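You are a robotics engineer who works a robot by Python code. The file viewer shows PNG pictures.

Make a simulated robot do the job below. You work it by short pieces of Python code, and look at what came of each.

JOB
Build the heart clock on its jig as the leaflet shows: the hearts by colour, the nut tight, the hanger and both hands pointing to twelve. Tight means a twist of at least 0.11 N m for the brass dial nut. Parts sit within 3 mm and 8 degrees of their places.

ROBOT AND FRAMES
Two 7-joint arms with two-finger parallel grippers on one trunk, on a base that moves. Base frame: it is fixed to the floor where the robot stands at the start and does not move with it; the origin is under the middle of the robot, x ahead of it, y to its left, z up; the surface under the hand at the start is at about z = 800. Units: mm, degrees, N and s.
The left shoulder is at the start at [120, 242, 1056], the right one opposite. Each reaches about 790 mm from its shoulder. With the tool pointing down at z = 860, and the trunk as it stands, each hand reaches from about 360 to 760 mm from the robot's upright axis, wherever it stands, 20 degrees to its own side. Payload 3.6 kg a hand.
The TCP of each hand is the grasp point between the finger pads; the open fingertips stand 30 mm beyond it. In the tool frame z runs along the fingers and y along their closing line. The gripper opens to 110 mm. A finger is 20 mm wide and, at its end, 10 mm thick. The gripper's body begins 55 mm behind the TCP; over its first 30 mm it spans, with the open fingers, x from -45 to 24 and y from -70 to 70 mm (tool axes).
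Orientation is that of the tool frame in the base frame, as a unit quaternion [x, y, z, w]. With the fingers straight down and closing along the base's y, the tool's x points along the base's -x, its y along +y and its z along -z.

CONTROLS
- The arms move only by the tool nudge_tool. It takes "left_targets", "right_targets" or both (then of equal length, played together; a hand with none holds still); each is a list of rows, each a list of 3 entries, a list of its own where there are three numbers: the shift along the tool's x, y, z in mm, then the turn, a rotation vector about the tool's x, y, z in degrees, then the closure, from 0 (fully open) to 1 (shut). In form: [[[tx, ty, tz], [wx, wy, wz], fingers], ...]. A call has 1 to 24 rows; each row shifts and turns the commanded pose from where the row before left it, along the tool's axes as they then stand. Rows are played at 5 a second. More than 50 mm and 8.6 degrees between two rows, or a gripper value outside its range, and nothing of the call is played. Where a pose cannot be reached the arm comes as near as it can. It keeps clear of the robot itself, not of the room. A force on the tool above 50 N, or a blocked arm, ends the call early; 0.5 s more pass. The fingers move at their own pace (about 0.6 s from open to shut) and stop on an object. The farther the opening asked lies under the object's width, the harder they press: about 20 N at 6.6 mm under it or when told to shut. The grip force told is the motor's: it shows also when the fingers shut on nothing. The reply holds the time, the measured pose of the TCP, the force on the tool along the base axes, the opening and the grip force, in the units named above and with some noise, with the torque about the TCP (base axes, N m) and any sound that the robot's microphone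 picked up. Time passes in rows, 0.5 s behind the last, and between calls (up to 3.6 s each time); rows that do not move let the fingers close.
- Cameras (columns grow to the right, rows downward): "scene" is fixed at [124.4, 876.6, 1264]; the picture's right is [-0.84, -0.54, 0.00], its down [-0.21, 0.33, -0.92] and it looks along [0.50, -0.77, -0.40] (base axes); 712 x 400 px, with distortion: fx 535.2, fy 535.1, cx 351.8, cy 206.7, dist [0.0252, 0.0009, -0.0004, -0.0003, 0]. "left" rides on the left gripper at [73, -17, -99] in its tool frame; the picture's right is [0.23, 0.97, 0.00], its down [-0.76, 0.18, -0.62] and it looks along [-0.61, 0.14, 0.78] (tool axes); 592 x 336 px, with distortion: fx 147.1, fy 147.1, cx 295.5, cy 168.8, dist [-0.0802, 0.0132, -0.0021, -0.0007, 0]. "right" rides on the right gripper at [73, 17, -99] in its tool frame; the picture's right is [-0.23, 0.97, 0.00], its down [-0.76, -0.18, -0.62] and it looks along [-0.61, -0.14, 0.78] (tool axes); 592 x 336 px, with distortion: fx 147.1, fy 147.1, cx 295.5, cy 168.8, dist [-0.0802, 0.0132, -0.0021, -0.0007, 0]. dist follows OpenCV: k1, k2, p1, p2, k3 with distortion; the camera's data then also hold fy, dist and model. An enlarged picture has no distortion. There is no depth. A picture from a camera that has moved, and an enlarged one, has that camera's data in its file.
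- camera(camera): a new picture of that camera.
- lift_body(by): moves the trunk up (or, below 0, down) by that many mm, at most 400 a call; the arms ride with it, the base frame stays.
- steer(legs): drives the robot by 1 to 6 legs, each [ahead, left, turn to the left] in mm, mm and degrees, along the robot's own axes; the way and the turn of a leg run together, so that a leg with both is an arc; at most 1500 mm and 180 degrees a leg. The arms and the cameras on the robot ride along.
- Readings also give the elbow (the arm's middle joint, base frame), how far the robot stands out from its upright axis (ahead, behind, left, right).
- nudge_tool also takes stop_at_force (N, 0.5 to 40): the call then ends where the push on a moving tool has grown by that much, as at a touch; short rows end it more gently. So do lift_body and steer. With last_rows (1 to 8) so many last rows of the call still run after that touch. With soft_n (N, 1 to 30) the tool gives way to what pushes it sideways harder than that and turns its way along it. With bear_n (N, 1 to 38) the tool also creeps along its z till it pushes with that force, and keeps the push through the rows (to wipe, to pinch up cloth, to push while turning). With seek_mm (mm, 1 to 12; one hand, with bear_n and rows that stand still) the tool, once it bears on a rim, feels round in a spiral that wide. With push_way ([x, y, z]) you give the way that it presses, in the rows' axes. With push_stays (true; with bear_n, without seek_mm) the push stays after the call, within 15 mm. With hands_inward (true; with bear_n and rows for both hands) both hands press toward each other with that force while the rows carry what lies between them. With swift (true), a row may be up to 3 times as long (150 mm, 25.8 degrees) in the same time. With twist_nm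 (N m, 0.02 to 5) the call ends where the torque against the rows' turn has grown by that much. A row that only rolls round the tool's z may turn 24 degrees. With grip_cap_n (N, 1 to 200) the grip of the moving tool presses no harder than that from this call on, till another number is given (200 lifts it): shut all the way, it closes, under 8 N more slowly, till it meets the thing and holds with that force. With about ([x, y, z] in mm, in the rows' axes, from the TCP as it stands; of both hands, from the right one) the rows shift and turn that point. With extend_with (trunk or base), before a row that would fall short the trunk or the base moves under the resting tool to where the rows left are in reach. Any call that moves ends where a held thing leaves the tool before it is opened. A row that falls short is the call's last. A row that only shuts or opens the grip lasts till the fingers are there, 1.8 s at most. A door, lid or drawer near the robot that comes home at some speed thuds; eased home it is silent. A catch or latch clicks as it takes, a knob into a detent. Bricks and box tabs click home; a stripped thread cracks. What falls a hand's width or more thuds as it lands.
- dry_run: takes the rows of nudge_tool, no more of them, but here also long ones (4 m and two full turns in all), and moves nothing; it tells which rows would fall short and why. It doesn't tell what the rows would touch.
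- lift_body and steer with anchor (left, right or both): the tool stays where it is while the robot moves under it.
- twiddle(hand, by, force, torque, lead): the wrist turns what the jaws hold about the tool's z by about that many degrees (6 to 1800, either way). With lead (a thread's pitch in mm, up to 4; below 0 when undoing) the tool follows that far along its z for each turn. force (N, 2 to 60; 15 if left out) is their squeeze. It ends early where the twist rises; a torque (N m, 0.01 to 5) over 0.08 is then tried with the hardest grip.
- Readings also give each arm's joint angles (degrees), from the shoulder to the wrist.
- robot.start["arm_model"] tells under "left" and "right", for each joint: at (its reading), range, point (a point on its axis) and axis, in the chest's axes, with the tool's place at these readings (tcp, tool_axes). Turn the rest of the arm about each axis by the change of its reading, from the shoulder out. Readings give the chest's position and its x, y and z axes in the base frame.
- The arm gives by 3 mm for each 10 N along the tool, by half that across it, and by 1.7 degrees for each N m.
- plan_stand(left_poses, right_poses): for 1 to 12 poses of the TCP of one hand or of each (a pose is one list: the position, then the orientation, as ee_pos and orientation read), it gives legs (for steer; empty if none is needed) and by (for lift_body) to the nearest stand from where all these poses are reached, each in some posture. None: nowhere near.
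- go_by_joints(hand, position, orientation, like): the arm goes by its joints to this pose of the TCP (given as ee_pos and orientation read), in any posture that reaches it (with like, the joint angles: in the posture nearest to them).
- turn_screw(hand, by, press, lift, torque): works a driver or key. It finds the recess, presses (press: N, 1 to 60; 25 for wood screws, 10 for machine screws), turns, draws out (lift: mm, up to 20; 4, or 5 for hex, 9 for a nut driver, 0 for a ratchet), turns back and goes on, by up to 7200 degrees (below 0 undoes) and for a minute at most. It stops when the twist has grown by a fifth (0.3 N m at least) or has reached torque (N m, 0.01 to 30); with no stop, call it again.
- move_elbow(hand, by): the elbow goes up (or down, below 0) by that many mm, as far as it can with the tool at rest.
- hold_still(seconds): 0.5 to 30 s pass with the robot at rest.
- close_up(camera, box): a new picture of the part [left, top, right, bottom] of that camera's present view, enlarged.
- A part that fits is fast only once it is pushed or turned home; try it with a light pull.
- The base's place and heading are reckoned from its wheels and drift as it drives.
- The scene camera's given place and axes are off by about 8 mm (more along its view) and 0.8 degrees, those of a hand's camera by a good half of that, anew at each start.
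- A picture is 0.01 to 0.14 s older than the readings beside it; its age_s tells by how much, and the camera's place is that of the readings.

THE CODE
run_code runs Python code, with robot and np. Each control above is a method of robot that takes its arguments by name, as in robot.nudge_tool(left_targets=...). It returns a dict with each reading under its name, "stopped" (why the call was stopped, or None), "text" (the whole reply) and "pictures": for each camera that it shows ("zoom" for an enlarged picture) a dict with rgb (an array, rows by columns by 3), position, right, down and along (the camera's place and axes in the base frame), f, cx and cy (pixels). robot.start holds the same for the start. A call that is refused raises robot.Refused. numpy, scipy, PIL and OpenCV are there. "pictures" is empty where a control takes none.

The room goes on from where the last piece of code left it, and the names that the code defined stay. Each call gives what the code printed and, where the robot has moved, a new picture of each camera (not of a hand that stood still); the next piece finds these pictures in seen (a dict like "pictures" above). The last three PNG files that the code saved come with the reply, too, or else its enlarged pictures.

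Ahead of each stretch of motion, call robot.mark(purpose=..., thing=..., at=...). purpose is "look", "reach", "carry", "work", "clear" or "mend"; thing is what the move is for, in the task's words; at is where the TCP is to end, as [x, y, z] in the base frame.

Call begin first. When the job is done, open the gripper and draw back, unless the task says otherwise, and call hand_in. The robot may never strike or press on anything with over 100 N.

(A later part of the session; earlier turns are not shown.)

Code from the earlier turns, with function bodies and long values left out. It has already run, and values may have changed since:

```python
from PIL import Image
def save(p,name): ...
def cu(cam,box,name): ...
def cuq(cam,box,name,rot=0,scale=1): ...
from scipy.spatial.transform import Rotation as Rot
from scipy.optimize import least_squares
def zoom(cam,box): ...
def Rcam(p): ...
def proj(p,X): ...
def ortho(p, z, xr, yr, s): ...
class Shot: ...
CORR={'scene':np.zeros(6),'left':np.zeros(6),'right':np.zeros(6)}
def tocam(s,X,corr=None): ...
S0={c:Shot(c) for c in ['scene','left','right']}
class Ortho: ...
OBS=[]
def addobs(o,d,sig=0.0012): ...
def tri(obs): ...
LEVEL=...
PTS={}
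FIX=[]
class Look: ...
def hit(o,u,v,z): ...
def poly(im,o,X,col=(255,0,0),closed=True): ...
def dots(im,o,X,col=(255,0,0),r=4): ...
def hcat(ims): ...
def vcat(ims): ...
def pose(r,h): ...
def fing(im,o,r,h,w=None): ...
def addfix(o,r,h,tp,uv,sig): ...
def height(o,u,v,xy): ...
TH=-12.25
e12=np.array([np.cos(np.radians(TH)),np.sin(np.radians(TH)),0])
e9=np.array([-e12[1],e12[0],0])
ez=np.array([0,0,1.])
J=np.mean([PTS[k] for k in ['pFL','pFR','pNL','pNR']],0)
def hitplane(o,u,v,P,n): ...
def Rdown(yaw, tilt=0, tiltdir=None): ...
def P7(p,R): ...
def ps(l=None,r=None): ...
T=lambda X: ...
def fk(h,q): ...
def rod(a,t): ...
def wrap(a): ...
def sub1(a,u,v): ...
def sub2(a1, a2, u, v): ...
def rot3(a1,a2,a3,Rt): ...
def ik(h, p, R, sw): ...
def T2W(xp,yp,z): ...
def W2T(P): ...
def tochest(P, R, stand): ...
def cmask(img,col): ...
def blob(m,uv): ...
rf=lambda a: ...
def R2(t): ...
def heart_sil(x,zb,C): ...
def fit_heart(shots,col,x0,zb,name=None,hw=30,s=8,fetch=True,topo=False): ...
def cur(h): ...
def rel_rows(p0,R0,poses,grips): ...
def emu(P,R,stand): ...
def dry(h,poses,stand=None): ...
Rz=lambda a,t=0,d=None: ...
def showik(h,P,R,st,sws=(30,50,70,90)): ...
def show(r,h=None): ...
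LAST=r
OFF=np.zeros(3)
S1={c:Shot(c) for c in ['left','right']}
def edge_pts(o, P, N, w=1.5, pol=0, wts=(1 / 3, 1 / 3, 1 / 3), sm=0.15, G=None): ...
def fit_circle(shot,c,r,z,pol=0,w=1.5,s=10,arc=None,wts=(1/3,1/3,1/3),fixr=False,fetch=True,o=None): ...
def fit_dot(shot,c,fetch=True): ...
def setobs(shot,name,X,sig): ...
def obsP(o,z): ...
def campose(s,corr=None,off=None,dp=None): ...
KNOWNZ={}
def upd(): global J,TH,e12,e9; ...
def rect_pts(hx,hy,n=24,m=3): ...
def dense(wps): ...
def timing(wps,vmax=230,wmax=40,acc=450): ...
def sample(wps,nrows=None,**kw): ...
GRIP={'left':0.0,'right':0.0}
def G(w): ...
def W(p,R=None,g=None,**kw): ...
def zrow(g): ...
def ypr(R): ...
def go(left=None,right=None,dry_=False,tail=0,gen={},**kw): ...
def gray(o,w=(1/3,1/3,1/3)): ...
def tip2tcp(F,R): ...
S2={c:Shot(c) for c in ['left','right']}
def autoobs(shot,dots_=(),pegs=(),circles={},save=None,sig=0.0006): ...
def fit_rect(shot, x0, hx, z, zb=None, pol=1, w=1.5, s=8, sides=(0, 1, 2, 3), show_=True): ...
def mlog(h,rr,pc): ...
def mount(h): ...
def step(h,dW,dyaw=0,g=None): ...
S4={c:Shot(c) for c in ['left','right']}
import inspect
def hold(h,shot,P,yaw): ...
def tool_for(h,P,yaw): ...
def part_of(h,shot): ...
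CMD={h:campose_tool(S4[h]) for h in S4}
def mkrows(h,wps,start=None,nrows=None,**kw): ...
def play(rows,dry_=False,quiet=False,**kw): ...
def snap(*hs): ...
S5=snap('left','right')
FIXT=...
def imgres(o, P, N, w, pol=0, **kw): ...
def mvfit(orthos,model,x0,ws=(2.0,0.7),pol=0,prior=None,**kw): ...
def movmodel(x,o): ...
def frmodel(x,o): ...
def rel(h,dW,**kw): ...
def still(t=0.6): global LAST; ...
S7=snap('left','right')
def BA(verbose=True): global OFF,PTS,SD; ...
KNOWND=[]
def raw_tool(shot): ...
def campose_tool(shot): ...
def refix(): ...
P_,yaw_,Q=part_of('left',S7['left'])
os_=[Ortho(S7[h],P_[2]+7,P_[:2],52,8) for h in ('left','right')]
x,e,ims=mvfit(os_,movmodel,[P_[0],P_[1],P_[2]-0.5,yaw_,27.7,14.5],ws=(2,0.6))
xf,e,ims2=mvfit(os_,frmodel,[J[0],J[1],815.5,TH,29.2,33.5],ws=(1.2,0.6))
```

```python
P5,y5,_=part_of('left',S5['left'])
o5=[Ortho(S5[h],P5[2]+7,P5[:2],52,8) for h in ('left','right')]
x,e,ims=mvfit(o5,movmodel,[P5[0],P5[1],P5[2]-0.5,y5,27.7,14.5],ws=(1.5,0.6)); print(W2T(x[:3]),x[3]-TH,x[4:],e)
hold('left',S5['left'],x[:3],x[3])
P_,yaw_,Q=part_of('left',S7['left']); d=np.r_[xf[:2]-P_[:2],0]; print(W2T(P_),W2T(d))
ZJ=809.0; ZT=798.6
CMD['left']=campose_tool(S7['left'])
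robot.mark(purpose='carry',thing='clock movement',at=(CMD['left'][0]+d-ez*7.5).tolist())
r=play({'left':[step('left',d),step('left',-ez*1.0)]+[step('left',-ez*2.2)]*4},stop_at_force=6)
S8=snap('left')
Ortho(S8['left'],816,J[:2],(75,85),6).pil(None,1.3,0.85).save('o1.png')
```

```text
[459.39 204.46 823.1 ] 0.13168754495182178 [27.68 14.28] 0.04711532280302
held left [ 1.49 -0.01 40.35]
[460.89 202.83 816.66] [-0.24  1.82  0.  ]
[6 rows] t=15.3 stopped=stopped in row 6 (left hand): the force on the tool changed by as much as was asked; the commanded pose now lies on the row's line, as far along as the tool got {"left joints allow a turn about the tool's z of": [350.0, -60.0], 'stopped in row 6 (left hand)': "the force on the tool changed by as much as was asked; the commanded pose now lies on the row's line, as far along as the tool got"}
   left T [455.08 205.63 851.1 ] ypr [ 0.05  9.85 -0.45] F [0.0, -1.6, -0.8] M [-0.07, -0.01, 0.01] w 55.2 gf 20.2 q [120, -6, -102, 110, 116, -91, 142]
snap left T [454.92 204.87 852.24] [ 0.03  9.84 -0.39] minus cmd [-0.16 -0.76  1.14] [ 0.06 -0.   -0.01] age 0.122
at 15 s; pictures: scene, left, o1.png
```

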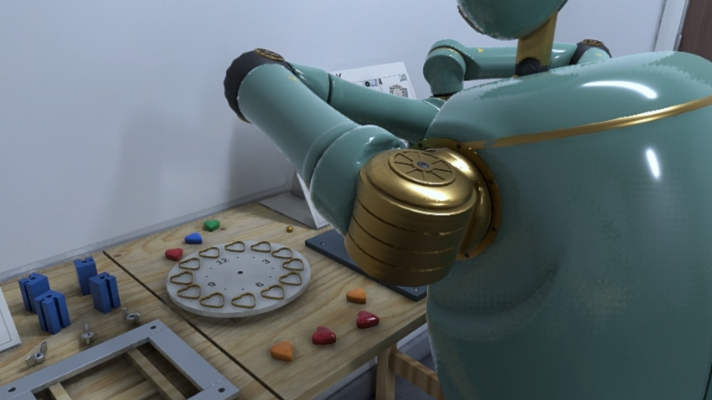

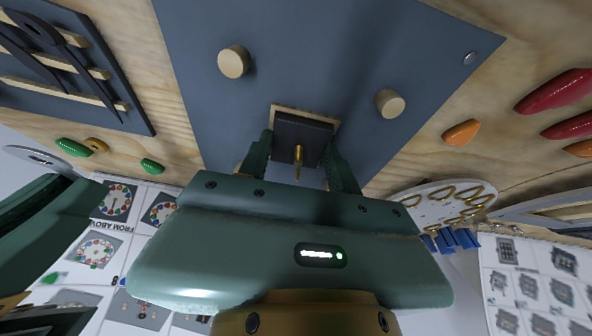

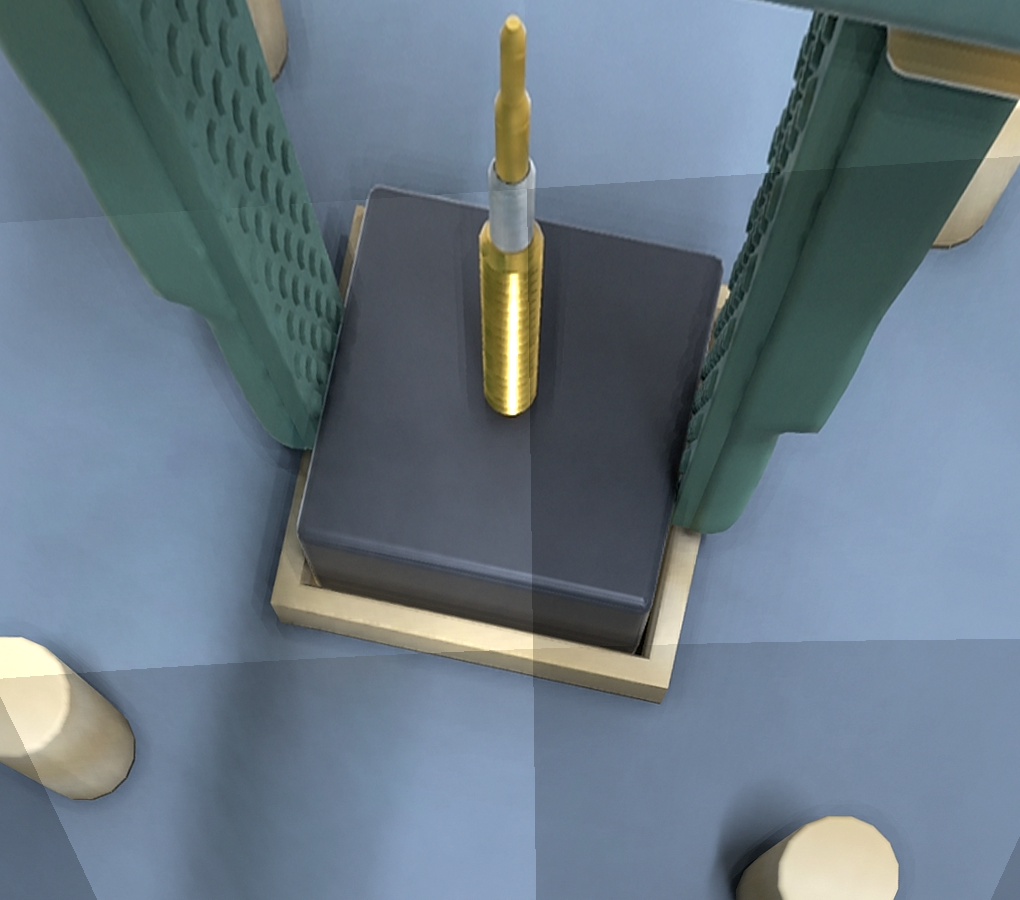

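```python
def locate(shot,pegs=(),dots_=(),circles={},w=3,add=True,verbose=True):
    obs=[]
    for n in pegs:
        X,r_,e,im=fit_circle(shot,PTS[n],8.9,PTS[n][2],pol=-1,s=8,w=w)
        if abs(r_-8.85)<0.35 and e<0.12: obs.append((n,X,0.0008))
        else: print('rej',n,r_,e)
    for n,(rad,pol) in circles.items():
        X,r_,e,im=fit_circle(shot,PTS[n],rad,PTS[n][2],pol=pol,s=8,w=w)
        if abs(r_-rad)<0.35 and e<0.12: obs.append((n,X,0.0008))
        else: print('rej',n,r_,e)
    for n in dots_:
        X,r_,c_=fit_dot(shot,PTS[n])
        if 1.25<r_<1.85 and c_>1.8: obs.append((n,X,0.0006))
        else: print('rej',n,round(r_,2),round(c_,1))
    D=[(n,(lambda d:d/np.linalg.norm(d))(tocam(shot,X)),sg) for n,X,sg in obs]
    def res(dp):
        C,R=campose(shot,dp=dp); r=[dp/np.array([.7]*3+[.1]*3)]
        for n,d,sg in D: q=R@(PTS[n]-C); r.append((q/np.linalg.norm(q)-d)/sg)
        return np.concatenate(r)
    f=least_squares(res,np.zeros(6),loss='soft_l1',f_scale=2); shot.dp=f.x
    if add:
        for n,d,sg in D: OBS[:]=[o for o in OBS if not(o[0] is shot and o[1]==n)]; OBS.append((shot,n,d,sg))
    p,R=campose_tool(shot)
    if verbose: print('locate',shot.cam,[n for n,_,_ in D],'dp',f.x,'res',np.abs(f.fun[6:]).max().round(1) if D else None,'T',W2T(p),ypr(R),'minus cmd',W2T(p-CMD[shot.cam][0]))
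    return p,R
CMD['left']=locate(S8['left'],['pNL','pNR']); print(W2T(part_of('left',S8['left'])[0]))
robot.mark(purpose='work',thing='clock movement',at=(CMD['left'][0]-ez*2.5).tolist())
r=play({'left':[step('left',-ez*2-e9*0.2),step('left',-ez*1.6),zrow(1),zrow(1)]})
S9=snap('left'); locate(S9['left'],['pNL','pNR']); print(W2T(part_of('left',S9['left'])[0]))
Ortho(S9['left'],816,J[:2],(75,85),5).pil(None,1.3,0.85).save('o1.png')
```

```text
locate left ['pNL', 'pNR'] dp [ 0.4  -0.89  1.54  0.01 -0.    0.01] res 0.3 T [455.38 205.3  850.53] [ 0.03  9.83 -0.39] minus cmd [ 0.3  -0.33 -0.57]
[460.8  205.01 810.52]
[4 rows] t=16.2 stopped=None {"left joints allow a turn about the tool's z of": [350.0, -60.0]}
   left T [455.1  205.53 850.9 ] ypr [ 0.03  9.94 -0.21] F [-1.2, -3.5, 11.5] M [0.01, 0.02, 0.01] w 55.2 gf 19.6 q [120, -6, -102, 110, 116, -91, 142]
snap left T [454.92 204.88 851.87] [ 0.02  9.95 -0.31] minus cmd [-0.46 -0.22  4.95] [ 0.05 -0.13  0.01] age 0.131
locate left ['pNL', 'pNR'] dp [ 0.4  -0.88  1.44  0.01 -0.    0.01] res 0.3 T [455.31 205.31 850.23] [ 0.01  9.94 -0.3 ] minus cmd [-0.06  0.21  3.3 ]
[460.81 205.08 810.23]
at 16 s; pictures: scene, o1.png
```

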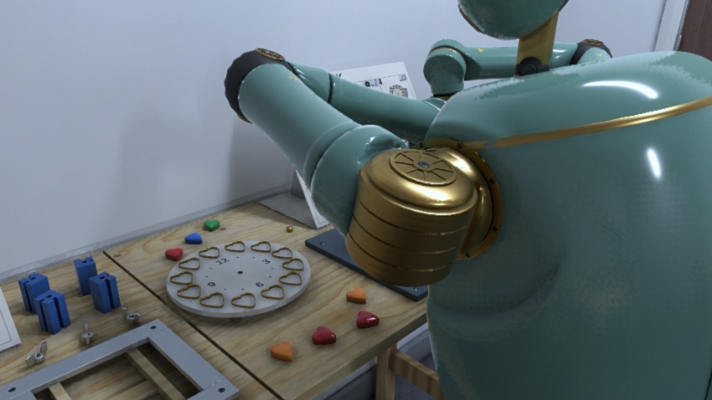

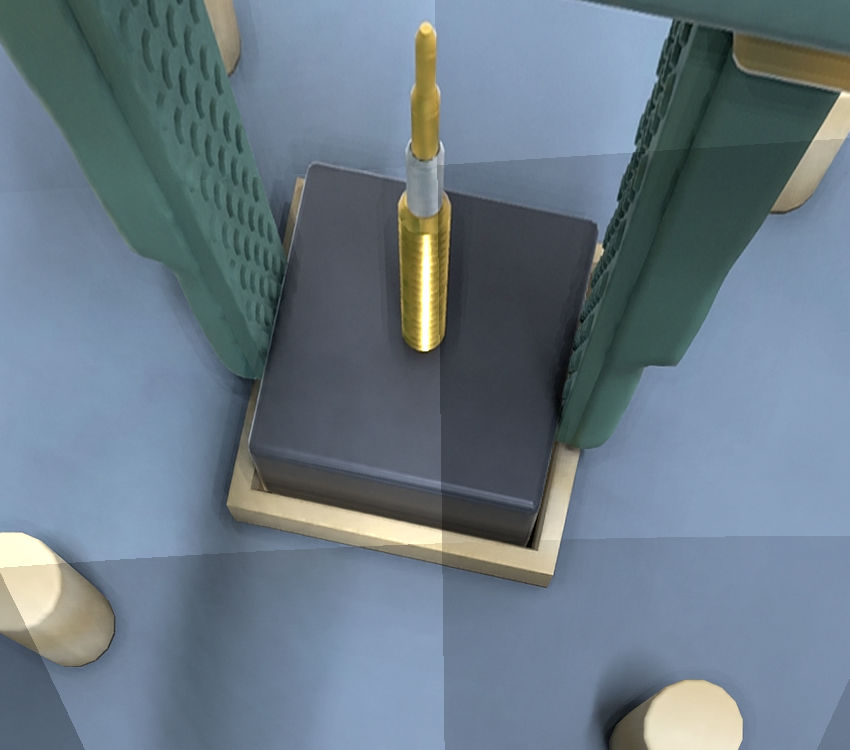

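```python
SH=part_of('left',S9['left'])[0].copy(); SH[2]=ZJ; print(W2T(SH))
X,r_,e,im2=fit_circle(S4['right'],PTS['hb']+e9*2,12,PTS['hb'][2],pol=-1,s=8,w=2); print(W2T(X),r_)
hold('right',S4['right'],X,TH+ypr(campose_tool(S4['right'])[1])[0])
def hdir(h,th=None):
    a=np.radians((TH if th is None else th)-30*h); return np.array([np.cos(a),np.sin(a),0])
D=PTS['dhole']; ZD=D[2]
RB=Rz(31)
FBL=D+85*hdir(8)-2.3*RB[:,1]
p0=CMD['left'][0]+ez*3.3
rowsL=[step('left',ez*3.0,0,G(58)),zrow(G(68))]
GRIP['left']=G(68)
wl=[W(p0+ez*62,None,G(68),r=30),W(T2W(480,380,925),Rz(15,4),G(60),r=70),W(tip2tcp(FBL+ez*38,RB),RB,G(46))]
rl,_=mkrows('left',wl,start=(p0,CMD['left'][1])); GRIP['left']=1.0
pH,RH=tool_for('right',SH+ez*(57.2+2+6),TH)
wr=[W(T2W(500,120,918),RH,r=50),W(pH,RH)]
rr_,_=mkrows('right',wr)
rows={'left':rowsL+rl,'right':[zrow(1)]*(len(rowsL)+len(rl)-len(rr_)-0)+rr_+[zrow(1)]*2}
print(len(rl),len(rr_),W2T(pH))
play(rows,dry_=True); Image.new('RGB',(8,8)).save('o1.png')
```

```text
[460.81 205.08 809.  ]
[416.03 -58.01 815.49] 11.816047358921553
held right [27.43  0.07 34.45]
13 8 [493.88 204.95 903.28]
17 rows: every row is in reach
at 16 s; pictures: scene, o1.png
```

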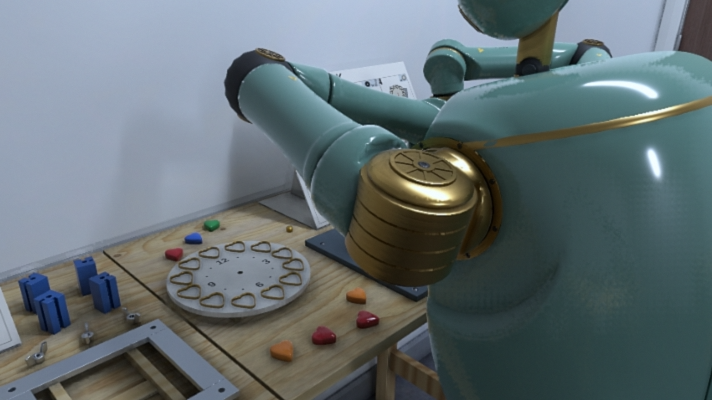

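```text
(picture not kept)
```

```python
robot.mark(purpose='carry',thing='hanger (right hand); the left lets go of the movement and goes to the dial',at=pH.tolist())
r=play(rows)
SA=snap('left','right')
locate(SA['right'],['pNL','pNR'])
locate(SA['left'],dots_=['d4','d5','d7','d8','d10','d2','d1'])
P_,yaw_,Q=part_of('right',SA['right']); print(W2T(P_),yaw_-TH)
Ortho(SA['right'],P_[2],P_[:2],(45,45),12).pil(5,1.0,0.9).save('o1.png')
Ortho(SA['left'],ZD,D[:2],125,4).pil(20,1.2).save('o2.png')
```

```text
[17 rows] t=20.6 stopped=None {"left joints allow a turn about the tool's z of": [340.0, -50.0], "right joints allow a turn about the tool's z of": [330.0, -40.0]}
   left T [528.38 553.95 888.6 ] ypr [30.64  0.58  0.02] F [0.3, -0.7, 1.3] M [0.01, 0.02, 0.02] w 46.0 gf 0.1 q [127, 61, -108, 126, 129, -102, 125]
   right T [491.65 205.88 902.7 ] ypr [  0.28 -10.08   0.45] F [0.5, 0.2, 0.5] M [0.02, -0.02, -0.01] w 11.1 gf 20.4 q [115, 31, -91, 120, -107, 108, -126]
snap left T [528.91 553.48 887.8 ] [30.62  0.41  0.1 ] minus cmd [ 2.29 -2.2   0.5 ] [ 0.22 -0.36 -0.38] age 0.125
snap right T [491.94 204.01 902.42] [  0.27 -10.05   0.34] minus cmd [-1.94 -0.95 -0.86] [ 0.2  -0.13  0.23] age 0.123
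locate right ['pNL', 'pNR'] dp [ 0.85 -0.46 -1.07  0.06  0.05  0.02] res 0.3 T [491.14 205.19 903.05] [  0.28 -10.1    0.4 ] minus cmd [-2.73  0.24 -0.23]
locate left ['d4', 'd5', 'd7', 'd8', 'd10', 'd2', 'd1'] dp [ 0.69  0.42 -0.35 -0.01  0.04  0.03] res 0.6 T [528.5  554.04 888.37] [30.62  0.41  0.15] minus cmd [ 1.88 -1.64  1.06]
[458.1  205.33 873.95] 0.2328789951988366
at 21 s; pictures: scene, right, left, o1.png, o2.png
```

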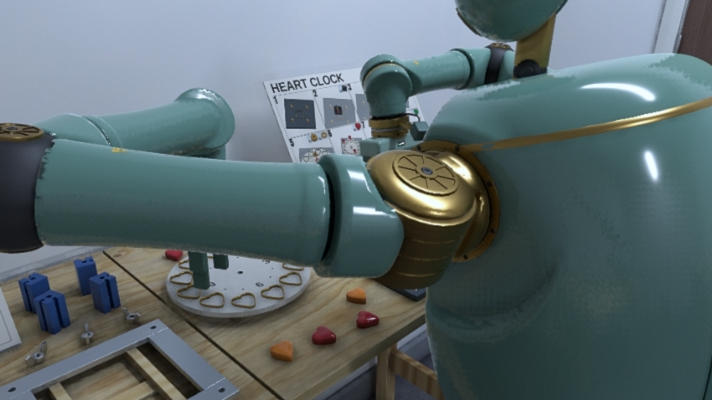

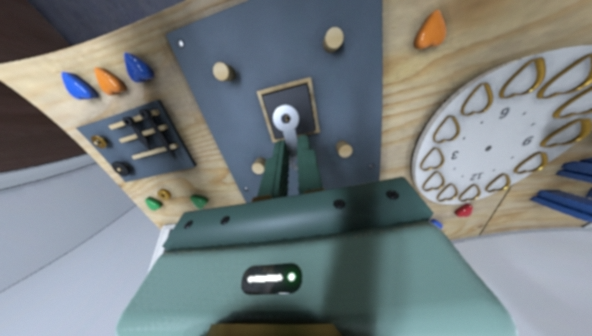

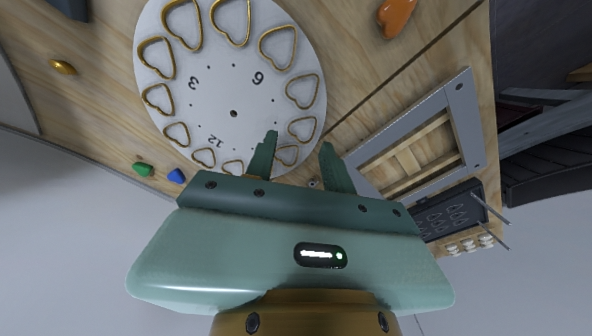

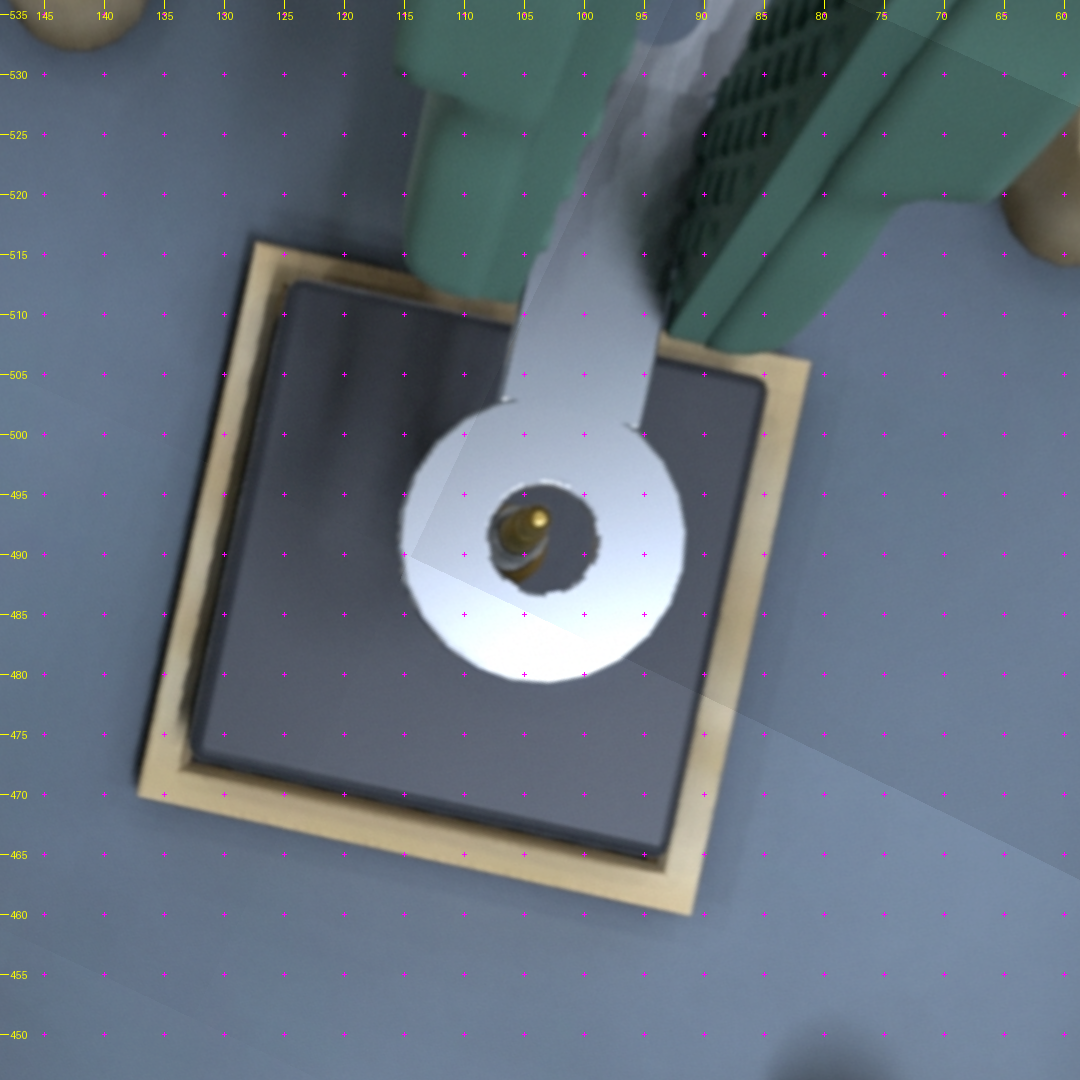

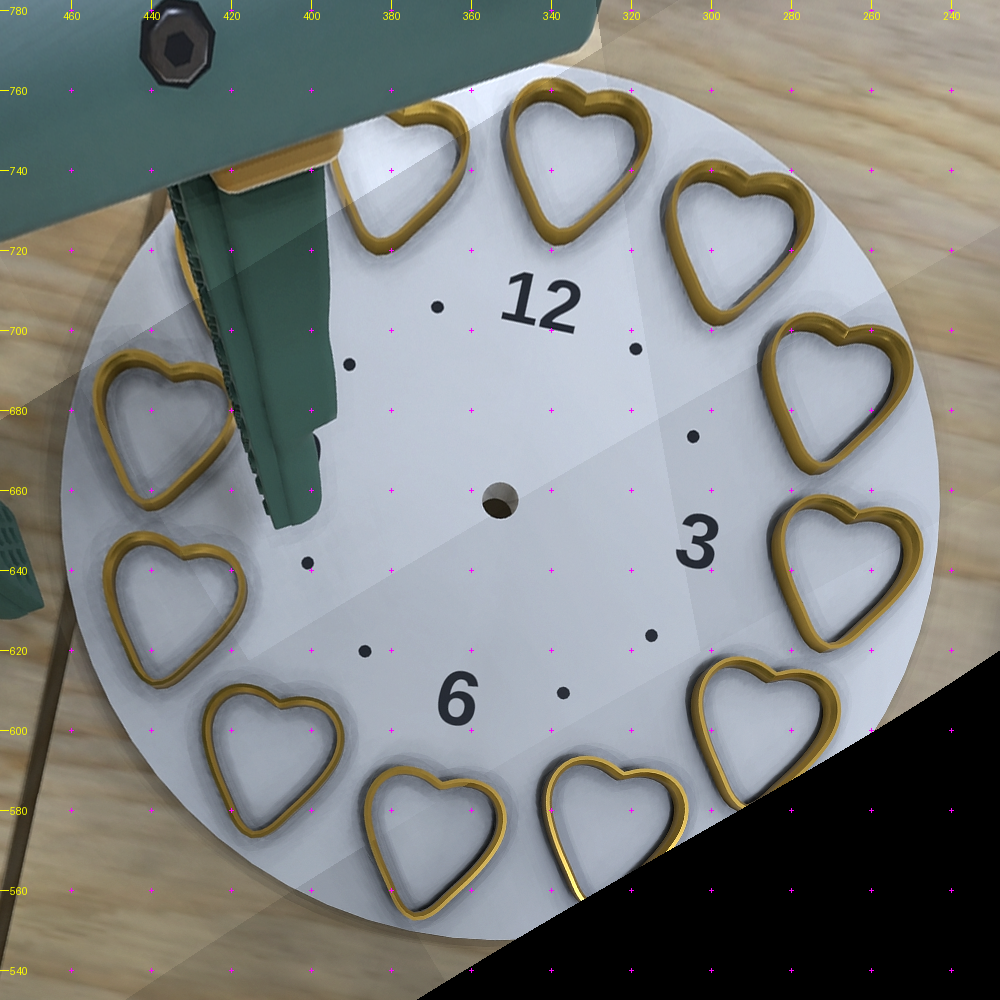

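```python
o=Ortho(SA['right'],P_[2],P_[:2],(45,45),12)
for z in (865,866.3,867.5): print(z,W2T(hit(o,540,518,z)))
X,r_,e,im=fit_circle(SA['right'],P_,12,P_[2],pol=-1,s=10,w=1.5); print('ring',W2T(X),r_,e)
X2,r2_,e,im2=fit_circle(SA['right'],P_,4.5,P_[2],pol=1,s=20,w=1.0); print('hole',W2T(X2),r2_,e)
x,hx,e,im3=fit_rect(SA['right'],[SH[0],SH[1],TH],27.8,ZJ+15,None,pol=0,w=1.0); print(W2T(np.r_[x[:2],0]),x[2]-TH,hx,e)
# shaft section heights from the left picture while it held the movement
L=Look(S9['left'],SH+ez*38,30,900,up=(0,0,1)); im4=L.pil(1.2)
dots(im4,L,[SH+ez*z for z in (16,38.5,45.5,52,58)],(255,0,0),30)
hcat([im,im2,im3]).save('o1.png'); im4.save('o2.png')
```

```text
865 [461.31 204.6  865.  ]
866.3 [461.11 204.76 866.3 ]
867.5 [460.91 204.91 867.5 ]
ring [458.19 205.15 873.95] 11.833707037962697 0.03502483168866753
hole [458.2  205.11 873.95] 4.617161806119708 0.04991446043326195
[460.42 205.25   0.  ] -0.02819181248394642 27.97241958273504 0.027433508528616618
at 21 s; pictures: o1.png, o2.png
```

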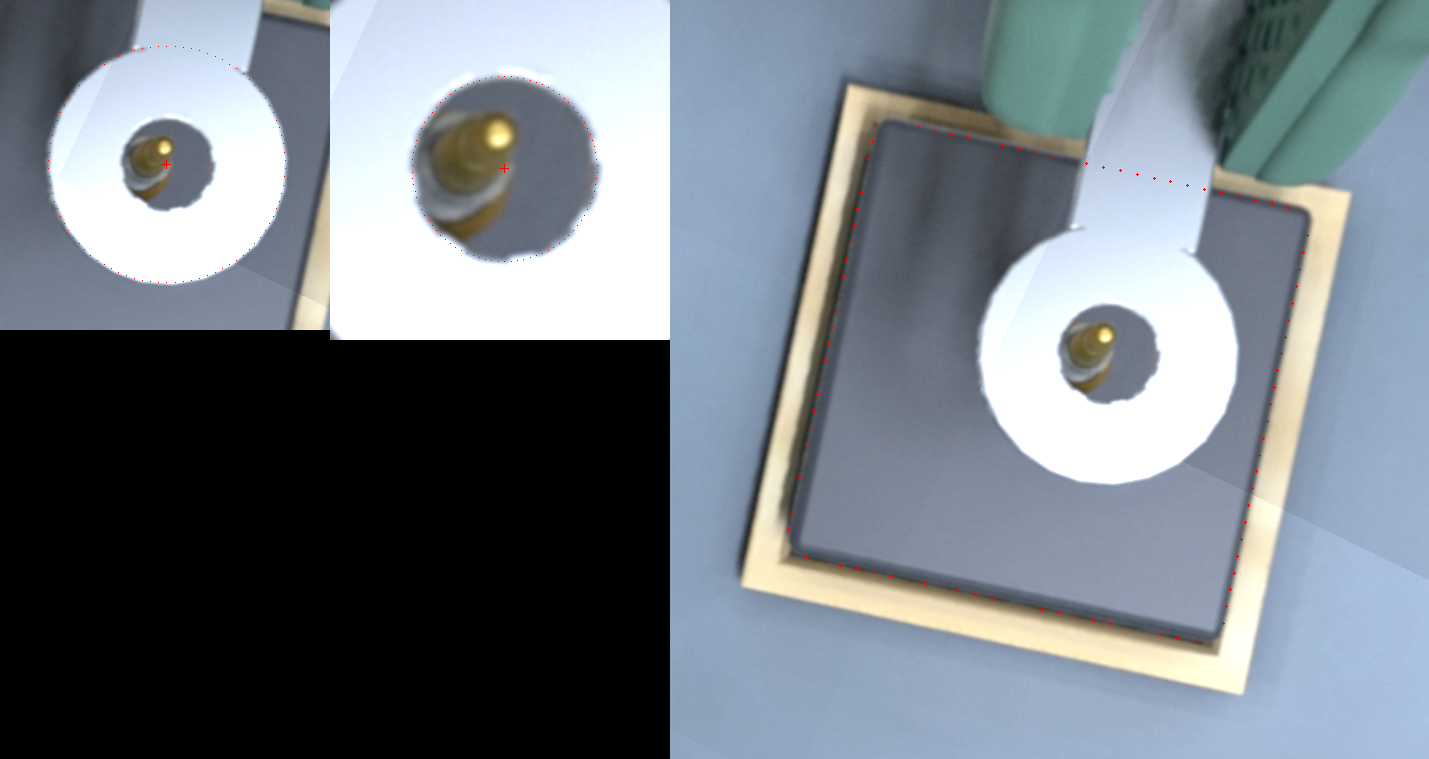

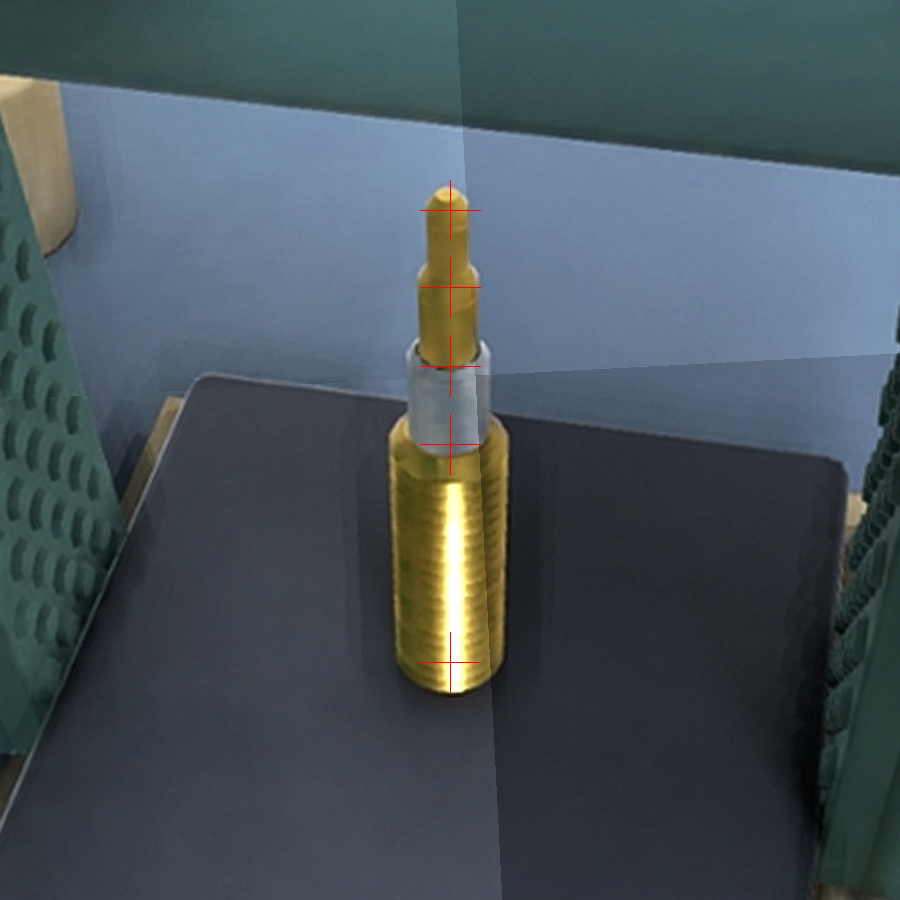

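```python
SH=T2W(460.7,205.1,ZJ)
hold('right',SA['right'],(X+X2)/2,TH+0.2)
d=np.r_[(SH-(X+X2)/2)[:2],0]; print(W2T(d))
robot.mark(purpose='carry',thing='hanger',at=(CMD['right'][0]+d-ez*47).tolist())
r=go(None,[rel('right',d-ez*4,r=3),rel('right',d-ez*21.5,v=35)],tail=1)
SB=snap('right'); locate(SB['right'],['pNL','pNR'])
P_,yaw_,Q=part_of('right',SB['right']); print(W2T(P_),yaw_-TH, 'off',W2T(P_-SH))
o=Ortho(SB['right'],P_[2],P_[:2],(16,16),25); im=o.pil(None,1.0,0.9); dots(im,o,[SH+ez*z for z in (39,46,53,59)]); dots(im,o,P_,(0,255,0)); im.save('o1.png')
```

```text
held right [27.33 -0.13 34.43]
[ 2.5  -0.03  0.  ]
[5 rows] t=21.7 stopped=None {"right joints allow a turn about the tool's z of": [330.0, -50.0]}
   right T [493.92 205.35 880.1 ] ypr [  0.28 -10.08   0.45] F [-0.9, -0.2, -0.4] M [0.0, -0.01, 0.07] w 11.1 gf 20.2 q [112, 31, -93, 119, -109, 106, -126]
snap right T [495.3  204.65 881.08] [  0.16 -10.14   0.36] minus cmd [-1.08 -0.27 -0.7 ] [ 0.24 -0.05  0.12] age 0.122
locate right ['pNL', 'pNR'] dp [-0.51 -0.7  -0.7   0.06  0.01 -0.06] res 0.4 T [494.16 204.42 881.32] [  0.22 -10.2    0.35] minus cmd [-2.22 -0.5  -0.46]
[461.16 204.37 852.28] 0.14570008412232482 off [ 0.46 -0.73 43.28]
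at 22 s; pictures: scene, right, o1.png
```

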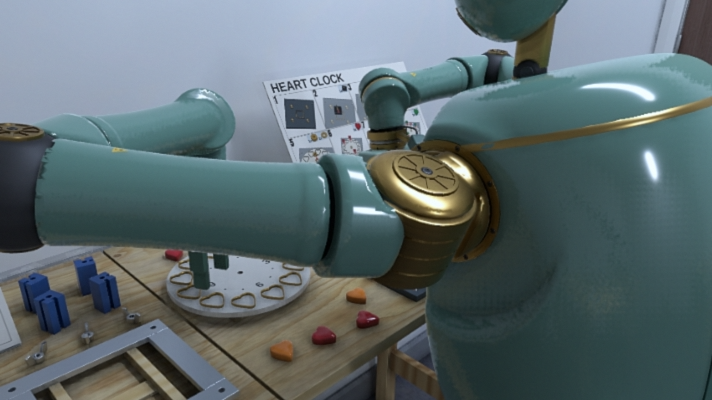

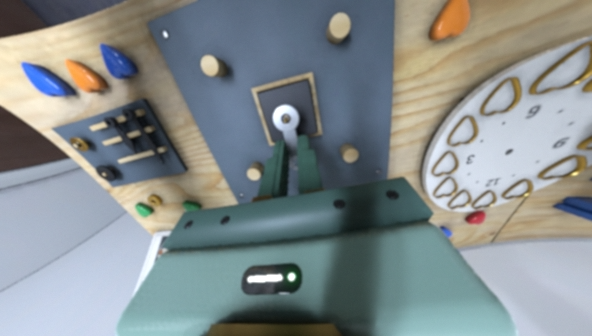

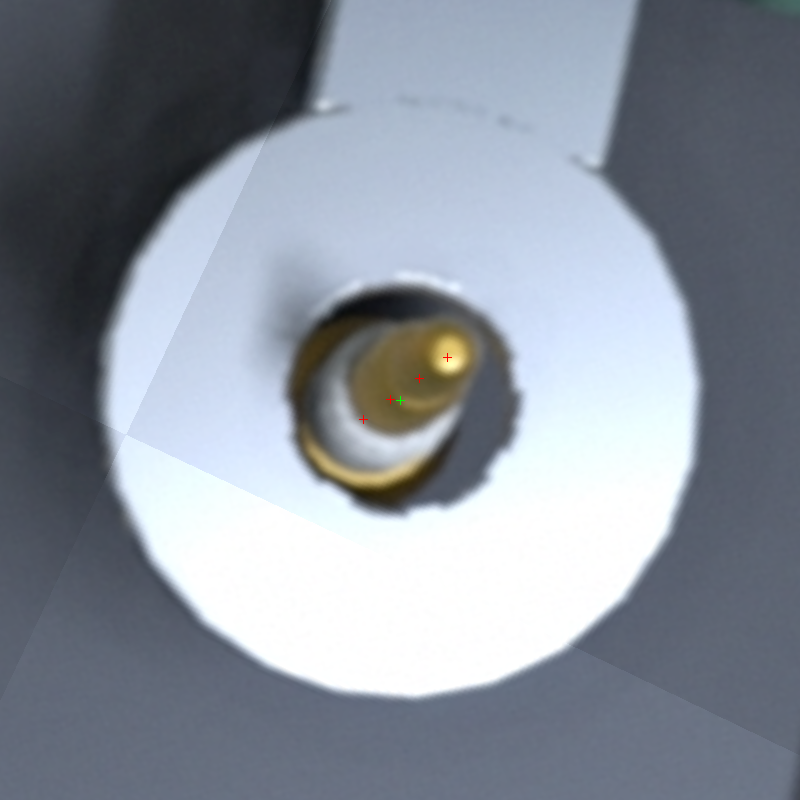

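```python
d=np.r_[(SH-P_)[:2],0]
robot.mark(purpose='carry',thing='hanger',at=(CMD['right'][0]+d-ez*25.3).tolist())
r=go(None,[rel('right',d-ez*0.5,r=0.5),rel('right',d-ez*27,v=20)],stop_at_force=3)
SC=snap('right'); CMD['right']=locate(SC['right'],['pNL','pNR'])
P_,yaw_,Q=part_of('right',SC['right']); print(W2T(P_),yaw_-TH, 'off',W2T(P_-SH))
o=Ortho(SC['right'],P_[2],P_[:2]+e12[:2]*12,(42,38),11); im=o.pil(None,1.0,0.9); dots(im,o,[SH+ez*z for z in (39,46,53,59)]); dots(im,o,P_,(0,255,0)); im.save('o1.png')
```

```text
[8 rows] t=24.0 stopped=stopped in row 8 (right hand): the force on the tool changed by as much as was asked; the commanded pose now lies on the row's line, as far along as the tool got {"right joints allow a turn about the tool's z of": [330.0, -50.0], 'stopped in row 8 (right hand)': "the force on the tool changed by as much as was asked; the commanded pose now lies on the row's line, as far along as the tool got"}
   right T [493.39 205.44 857.2 ] ypr [  0.28 -10.08   0.45] F [0.3, -0.7, 1.2] M [-0.01, 0.01, 0.0] w 11.1 gf 20.3 q [110, 31, -95, 119, -111, 104, -124]
snap right T [493.58 205.   856.63] [  0.25 -10.11   0.38] minus cmd [ 0.19 -0.44 -0.57] [-0.06  0.04 -0.02] age 0.112
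locate right ['pNL', 'pNR'] dp [ 0.93  0.09 -0.29  0.01  0.04  0.02] res 0.2 T [493.73 206.01 856.89] [  0.26 -10.11   0.42] minus cmd [ 0.35  0.57 -0.31]
[460.78 205.98 827.79] 0.16938814919664225 off [ 0.08  0.88 18.79]
at 24 s; pictures: scene, right, o1.png
```

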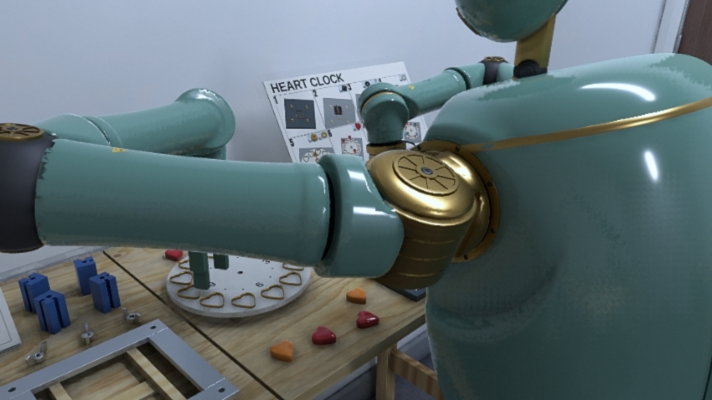

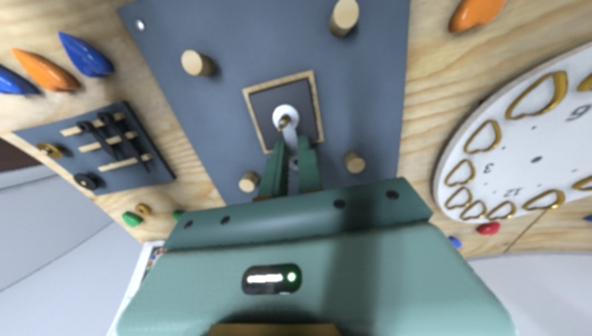

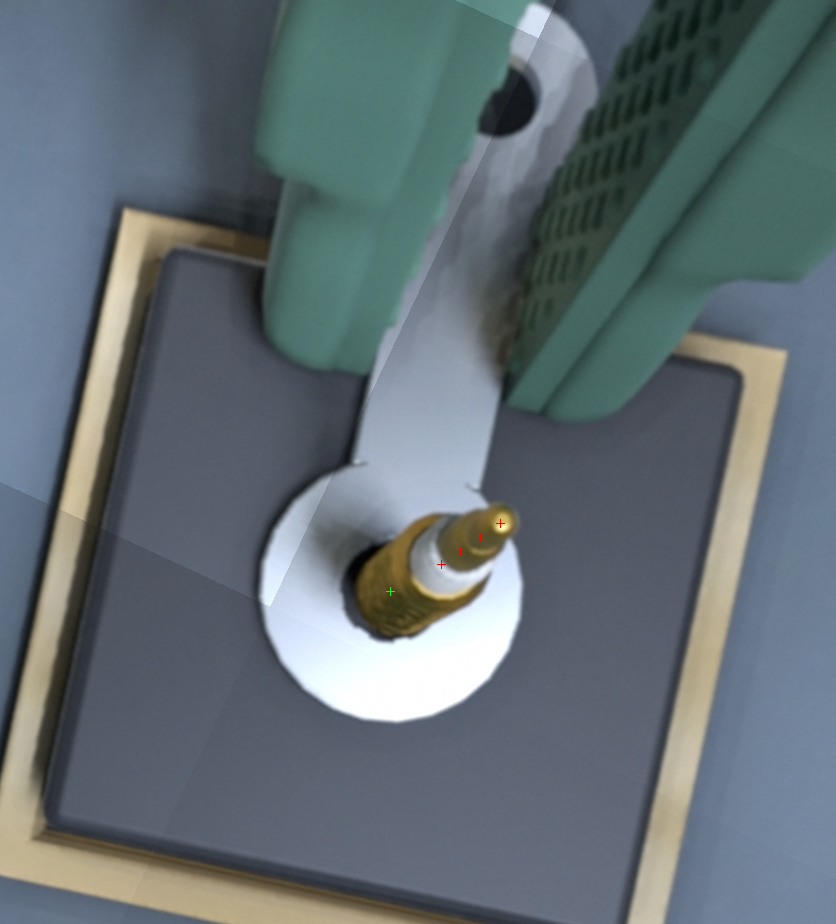

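```python
print(W2T(PTS['rpeg']),W2T(PTS['bw']))
for s in (S0['right'],S1['right'],S5['right'],S7['right']):
    X,r_,e,im=fit_circle(s,PTS['rpeg'],15,816.5,pol=1,s=8,w=2); print(W2T(X),r_,e)
RW=Rz(-40); FW=np.r_[X[:2],813.5-1.3]
p0=CMD['right'][0]
rows=[zrow(G(22))]; GRIP['right']=G(22)
wr=[W(p0+ez*40,None,G(24),r=25),W(T2W(510,50,900),Rz(-20,-4),G(34),r=80),W(tip2tcp(FW,RW)+ez*24,RW,G(42))]
rr_,_=mkrows('right',wr); rows={'right':rows+rr_+[zrow(G(42))]}
play(rows,dry_=True)
robot.mark(purpose='reach',thing='rubber washer',at=wr[-1]['p'].tolist())
r=play(rows)
SD_=snap('right'); locate(SD_['right'],circles=dict(bw=(11,-1),hh=(7,1)),pegs=['pNR'])
Ortho(SD_['right'],816.5,FW[:2]-e12[:2]*15,(60,70),8).pil(10,1.1,0.85).save('o1.png')
```

```text
[ 477.49 -113.18  817.48] [ 427.08 -111.88  815.18]
[ 477.28 -112.59  816.5 ] 15.214663330890497 0.11994450634265927
[ 477.61 -112.    816.5 ] 15.449224419867265 0.07373641976057299
[ 477.57 -112.49  816.5 ] 15.143448922599118 0.04630089343128185
[ 477.58 -112.43  816.5 ] 15.226643461892902 0.04644054297940886
14 rows: every row is in reach
[14 rows] t=27.0 stopped=None {"right joints allow a turn about the tool's z of": [310.0, -30.0]}
   right T [ 476.79 -112.28  869.4 ] ypr [-39.83   0.15  -0.31] F [0.0, -0.1, -0.8] M [-0.02, -0.02, 0.0] w 41.0 gf 0.0 q [118, 92, -99, 129, -126, 113, -140]
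snap right T [ 476.19 -111.62  868.54] [-39.75   0.14  -0.3 ] minus cmd [-1.39  0.8   2.34] [-0.3   0.15  0.25] age 0.125
rej hh 7.873761092131214 0.005530092544130248
locate right ['pNR', 'bw'] dp [ 0.17  0.1   0.08 -0.    0.05 -0.04] res 0.2 T [ 476.5  -111.56  868.54] [-39.69   0.15  -0.29] minus cmd [-1.08  0.86  2.34]
at 27 s; pictures: scene, right, o1.png
```

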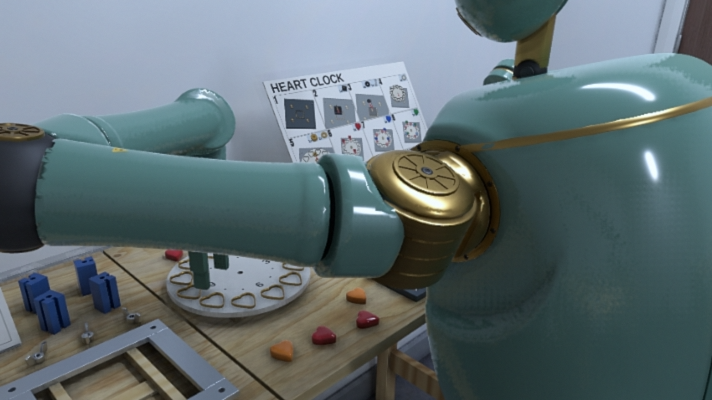

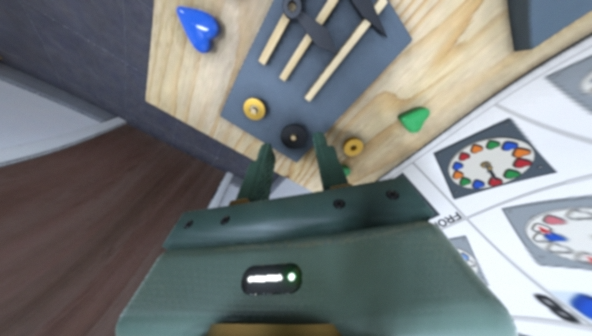

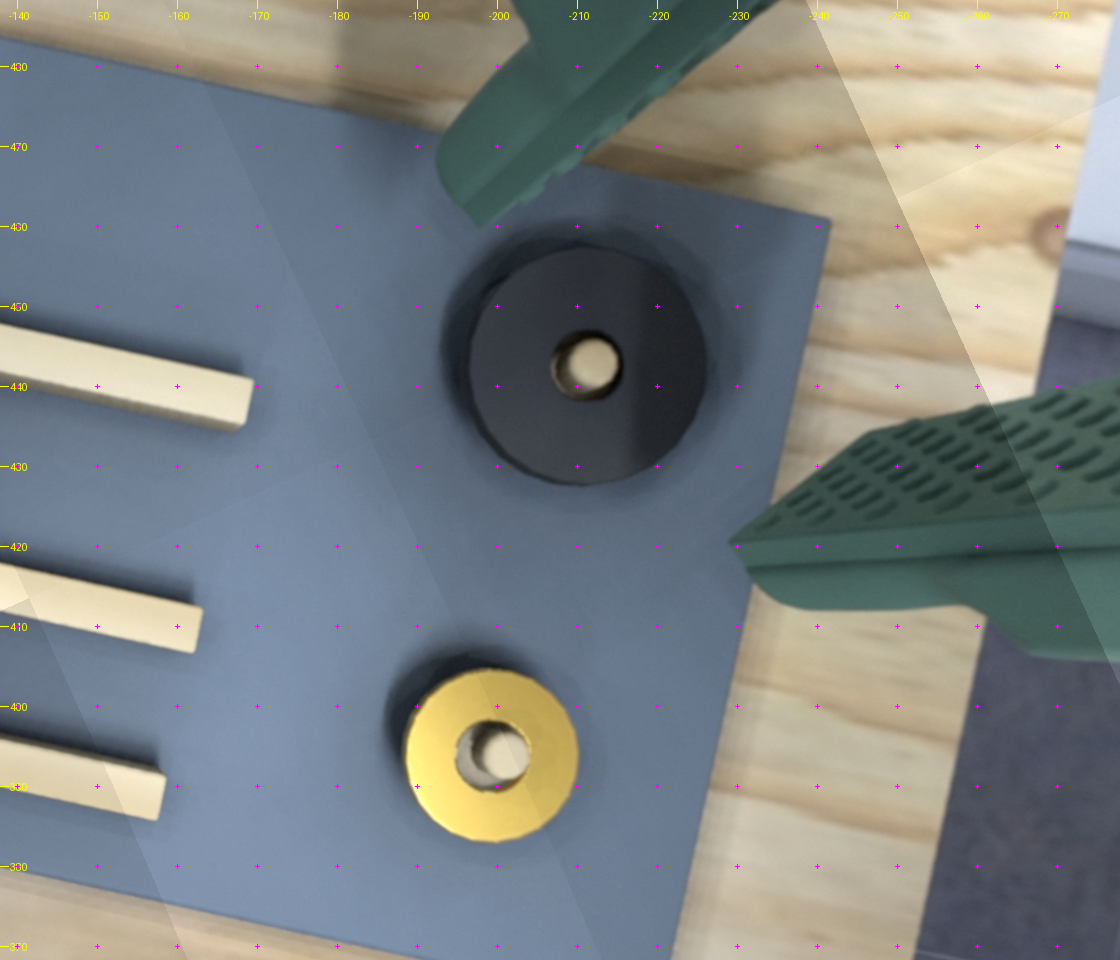

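```python
def disc_model(r,th,rh=None):
    a=np.radians(np.arange(0,360,4.)); N=np.stack([np.cos(a),np.sin(a)],1)
    def m(x,o):
        C=campose(o.shot)[0]; c0=o.c; f=((C[:2]-(c0+r*N))*N).sum(1)>0
        z=x[2] if len(x)>2 else o.z
        return np.c_[x[:2]+r*N,np.where(f,z-th,z)],N
    return m
o=Ortho(SD_['right'],816.6,FW[:2],22,12)
x,e,ims=mvfit([o],disc_model(14.9,2.8),FW[:2],ws=(1.5,0.5),pol=1); print(W2T(np.r_[x,0]),e)
X2,r2_,e,im2=fit_circle(SD_['right'],x,4.5,816.6,pol=0,s=20,w=0.7); print('hole',W2T(X2),r2_,e)
FW=np.r_[x,812.1]
CMD['right']=campose_tool(SD_['right'])
robot.mark(purpose='reach',thing='rubber washer',at=tip2tcp(FW,RW).tolist())
rows,_=mkrows('right',[W(tip2tcp(FW,RW)+ez*10,RW,G(38),r=8),W(tip2tcp(FW,RW),RW,G(36),v=40)])
r=play({'right':rows+[zrow(G(36)),zrow(1)]})
SE=snap('right'); locate(SE['right'],circles=dict(bw=(11,-1)),pegs=['pNR'])
o=Ortho(SE['right'],816.6,FW[:2],26,14)
X2,r2_,e,im2=fit_circle(SE['right'],x,4.5,816.6,pol=0,s=20,w=1.2); print('hole',W2T(X2),r2_,e)
hcat([ims[0],o.pil(None,1.5,0.7),im2]).save('o1.png')
```

```text
[ 477.4  -112.69    0.  ] 0.04088540462032643
hole [ 477.34 -112.76  816.6 ] 4.493405334028109 0.04208496430756929
[6 rows] t=28.7 stopped=None {"right joints allow a turn about the tool's z of": [300.0, -30.0]}
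   right T [ 476.61 -111.91  842.2 ] ypr [-40.34   0.1    0.05] F [-0.3, 0.7, -0.7] M [-0.02, 0.01, 0.02] w 28.7 gf 19.9 q [114, 92, -101, 128, -126, 106, -136]
snap right T [ 476.52 -113.94  842.35] [-40.32   0.15  -0.02] minus cmd [-0.88 -1.25  0.25] [-0.13 -0.07 -0.32] age 0.112
locate right ['pNR', 'bw'] dp [ 1.02 -1.06  0.26  0.03  0.18 -0.09] res 0.5 T [ 477.22 -112.53  841.46] [-40.13   0.14   0.06] minus cmd [-0.18  0.16 -0.64]
hole [ 476.71 -112.73  816.6 ] 4.372262277754382 0.10266652454055497
at 29 s; pictures: scene, right, o1.png
```

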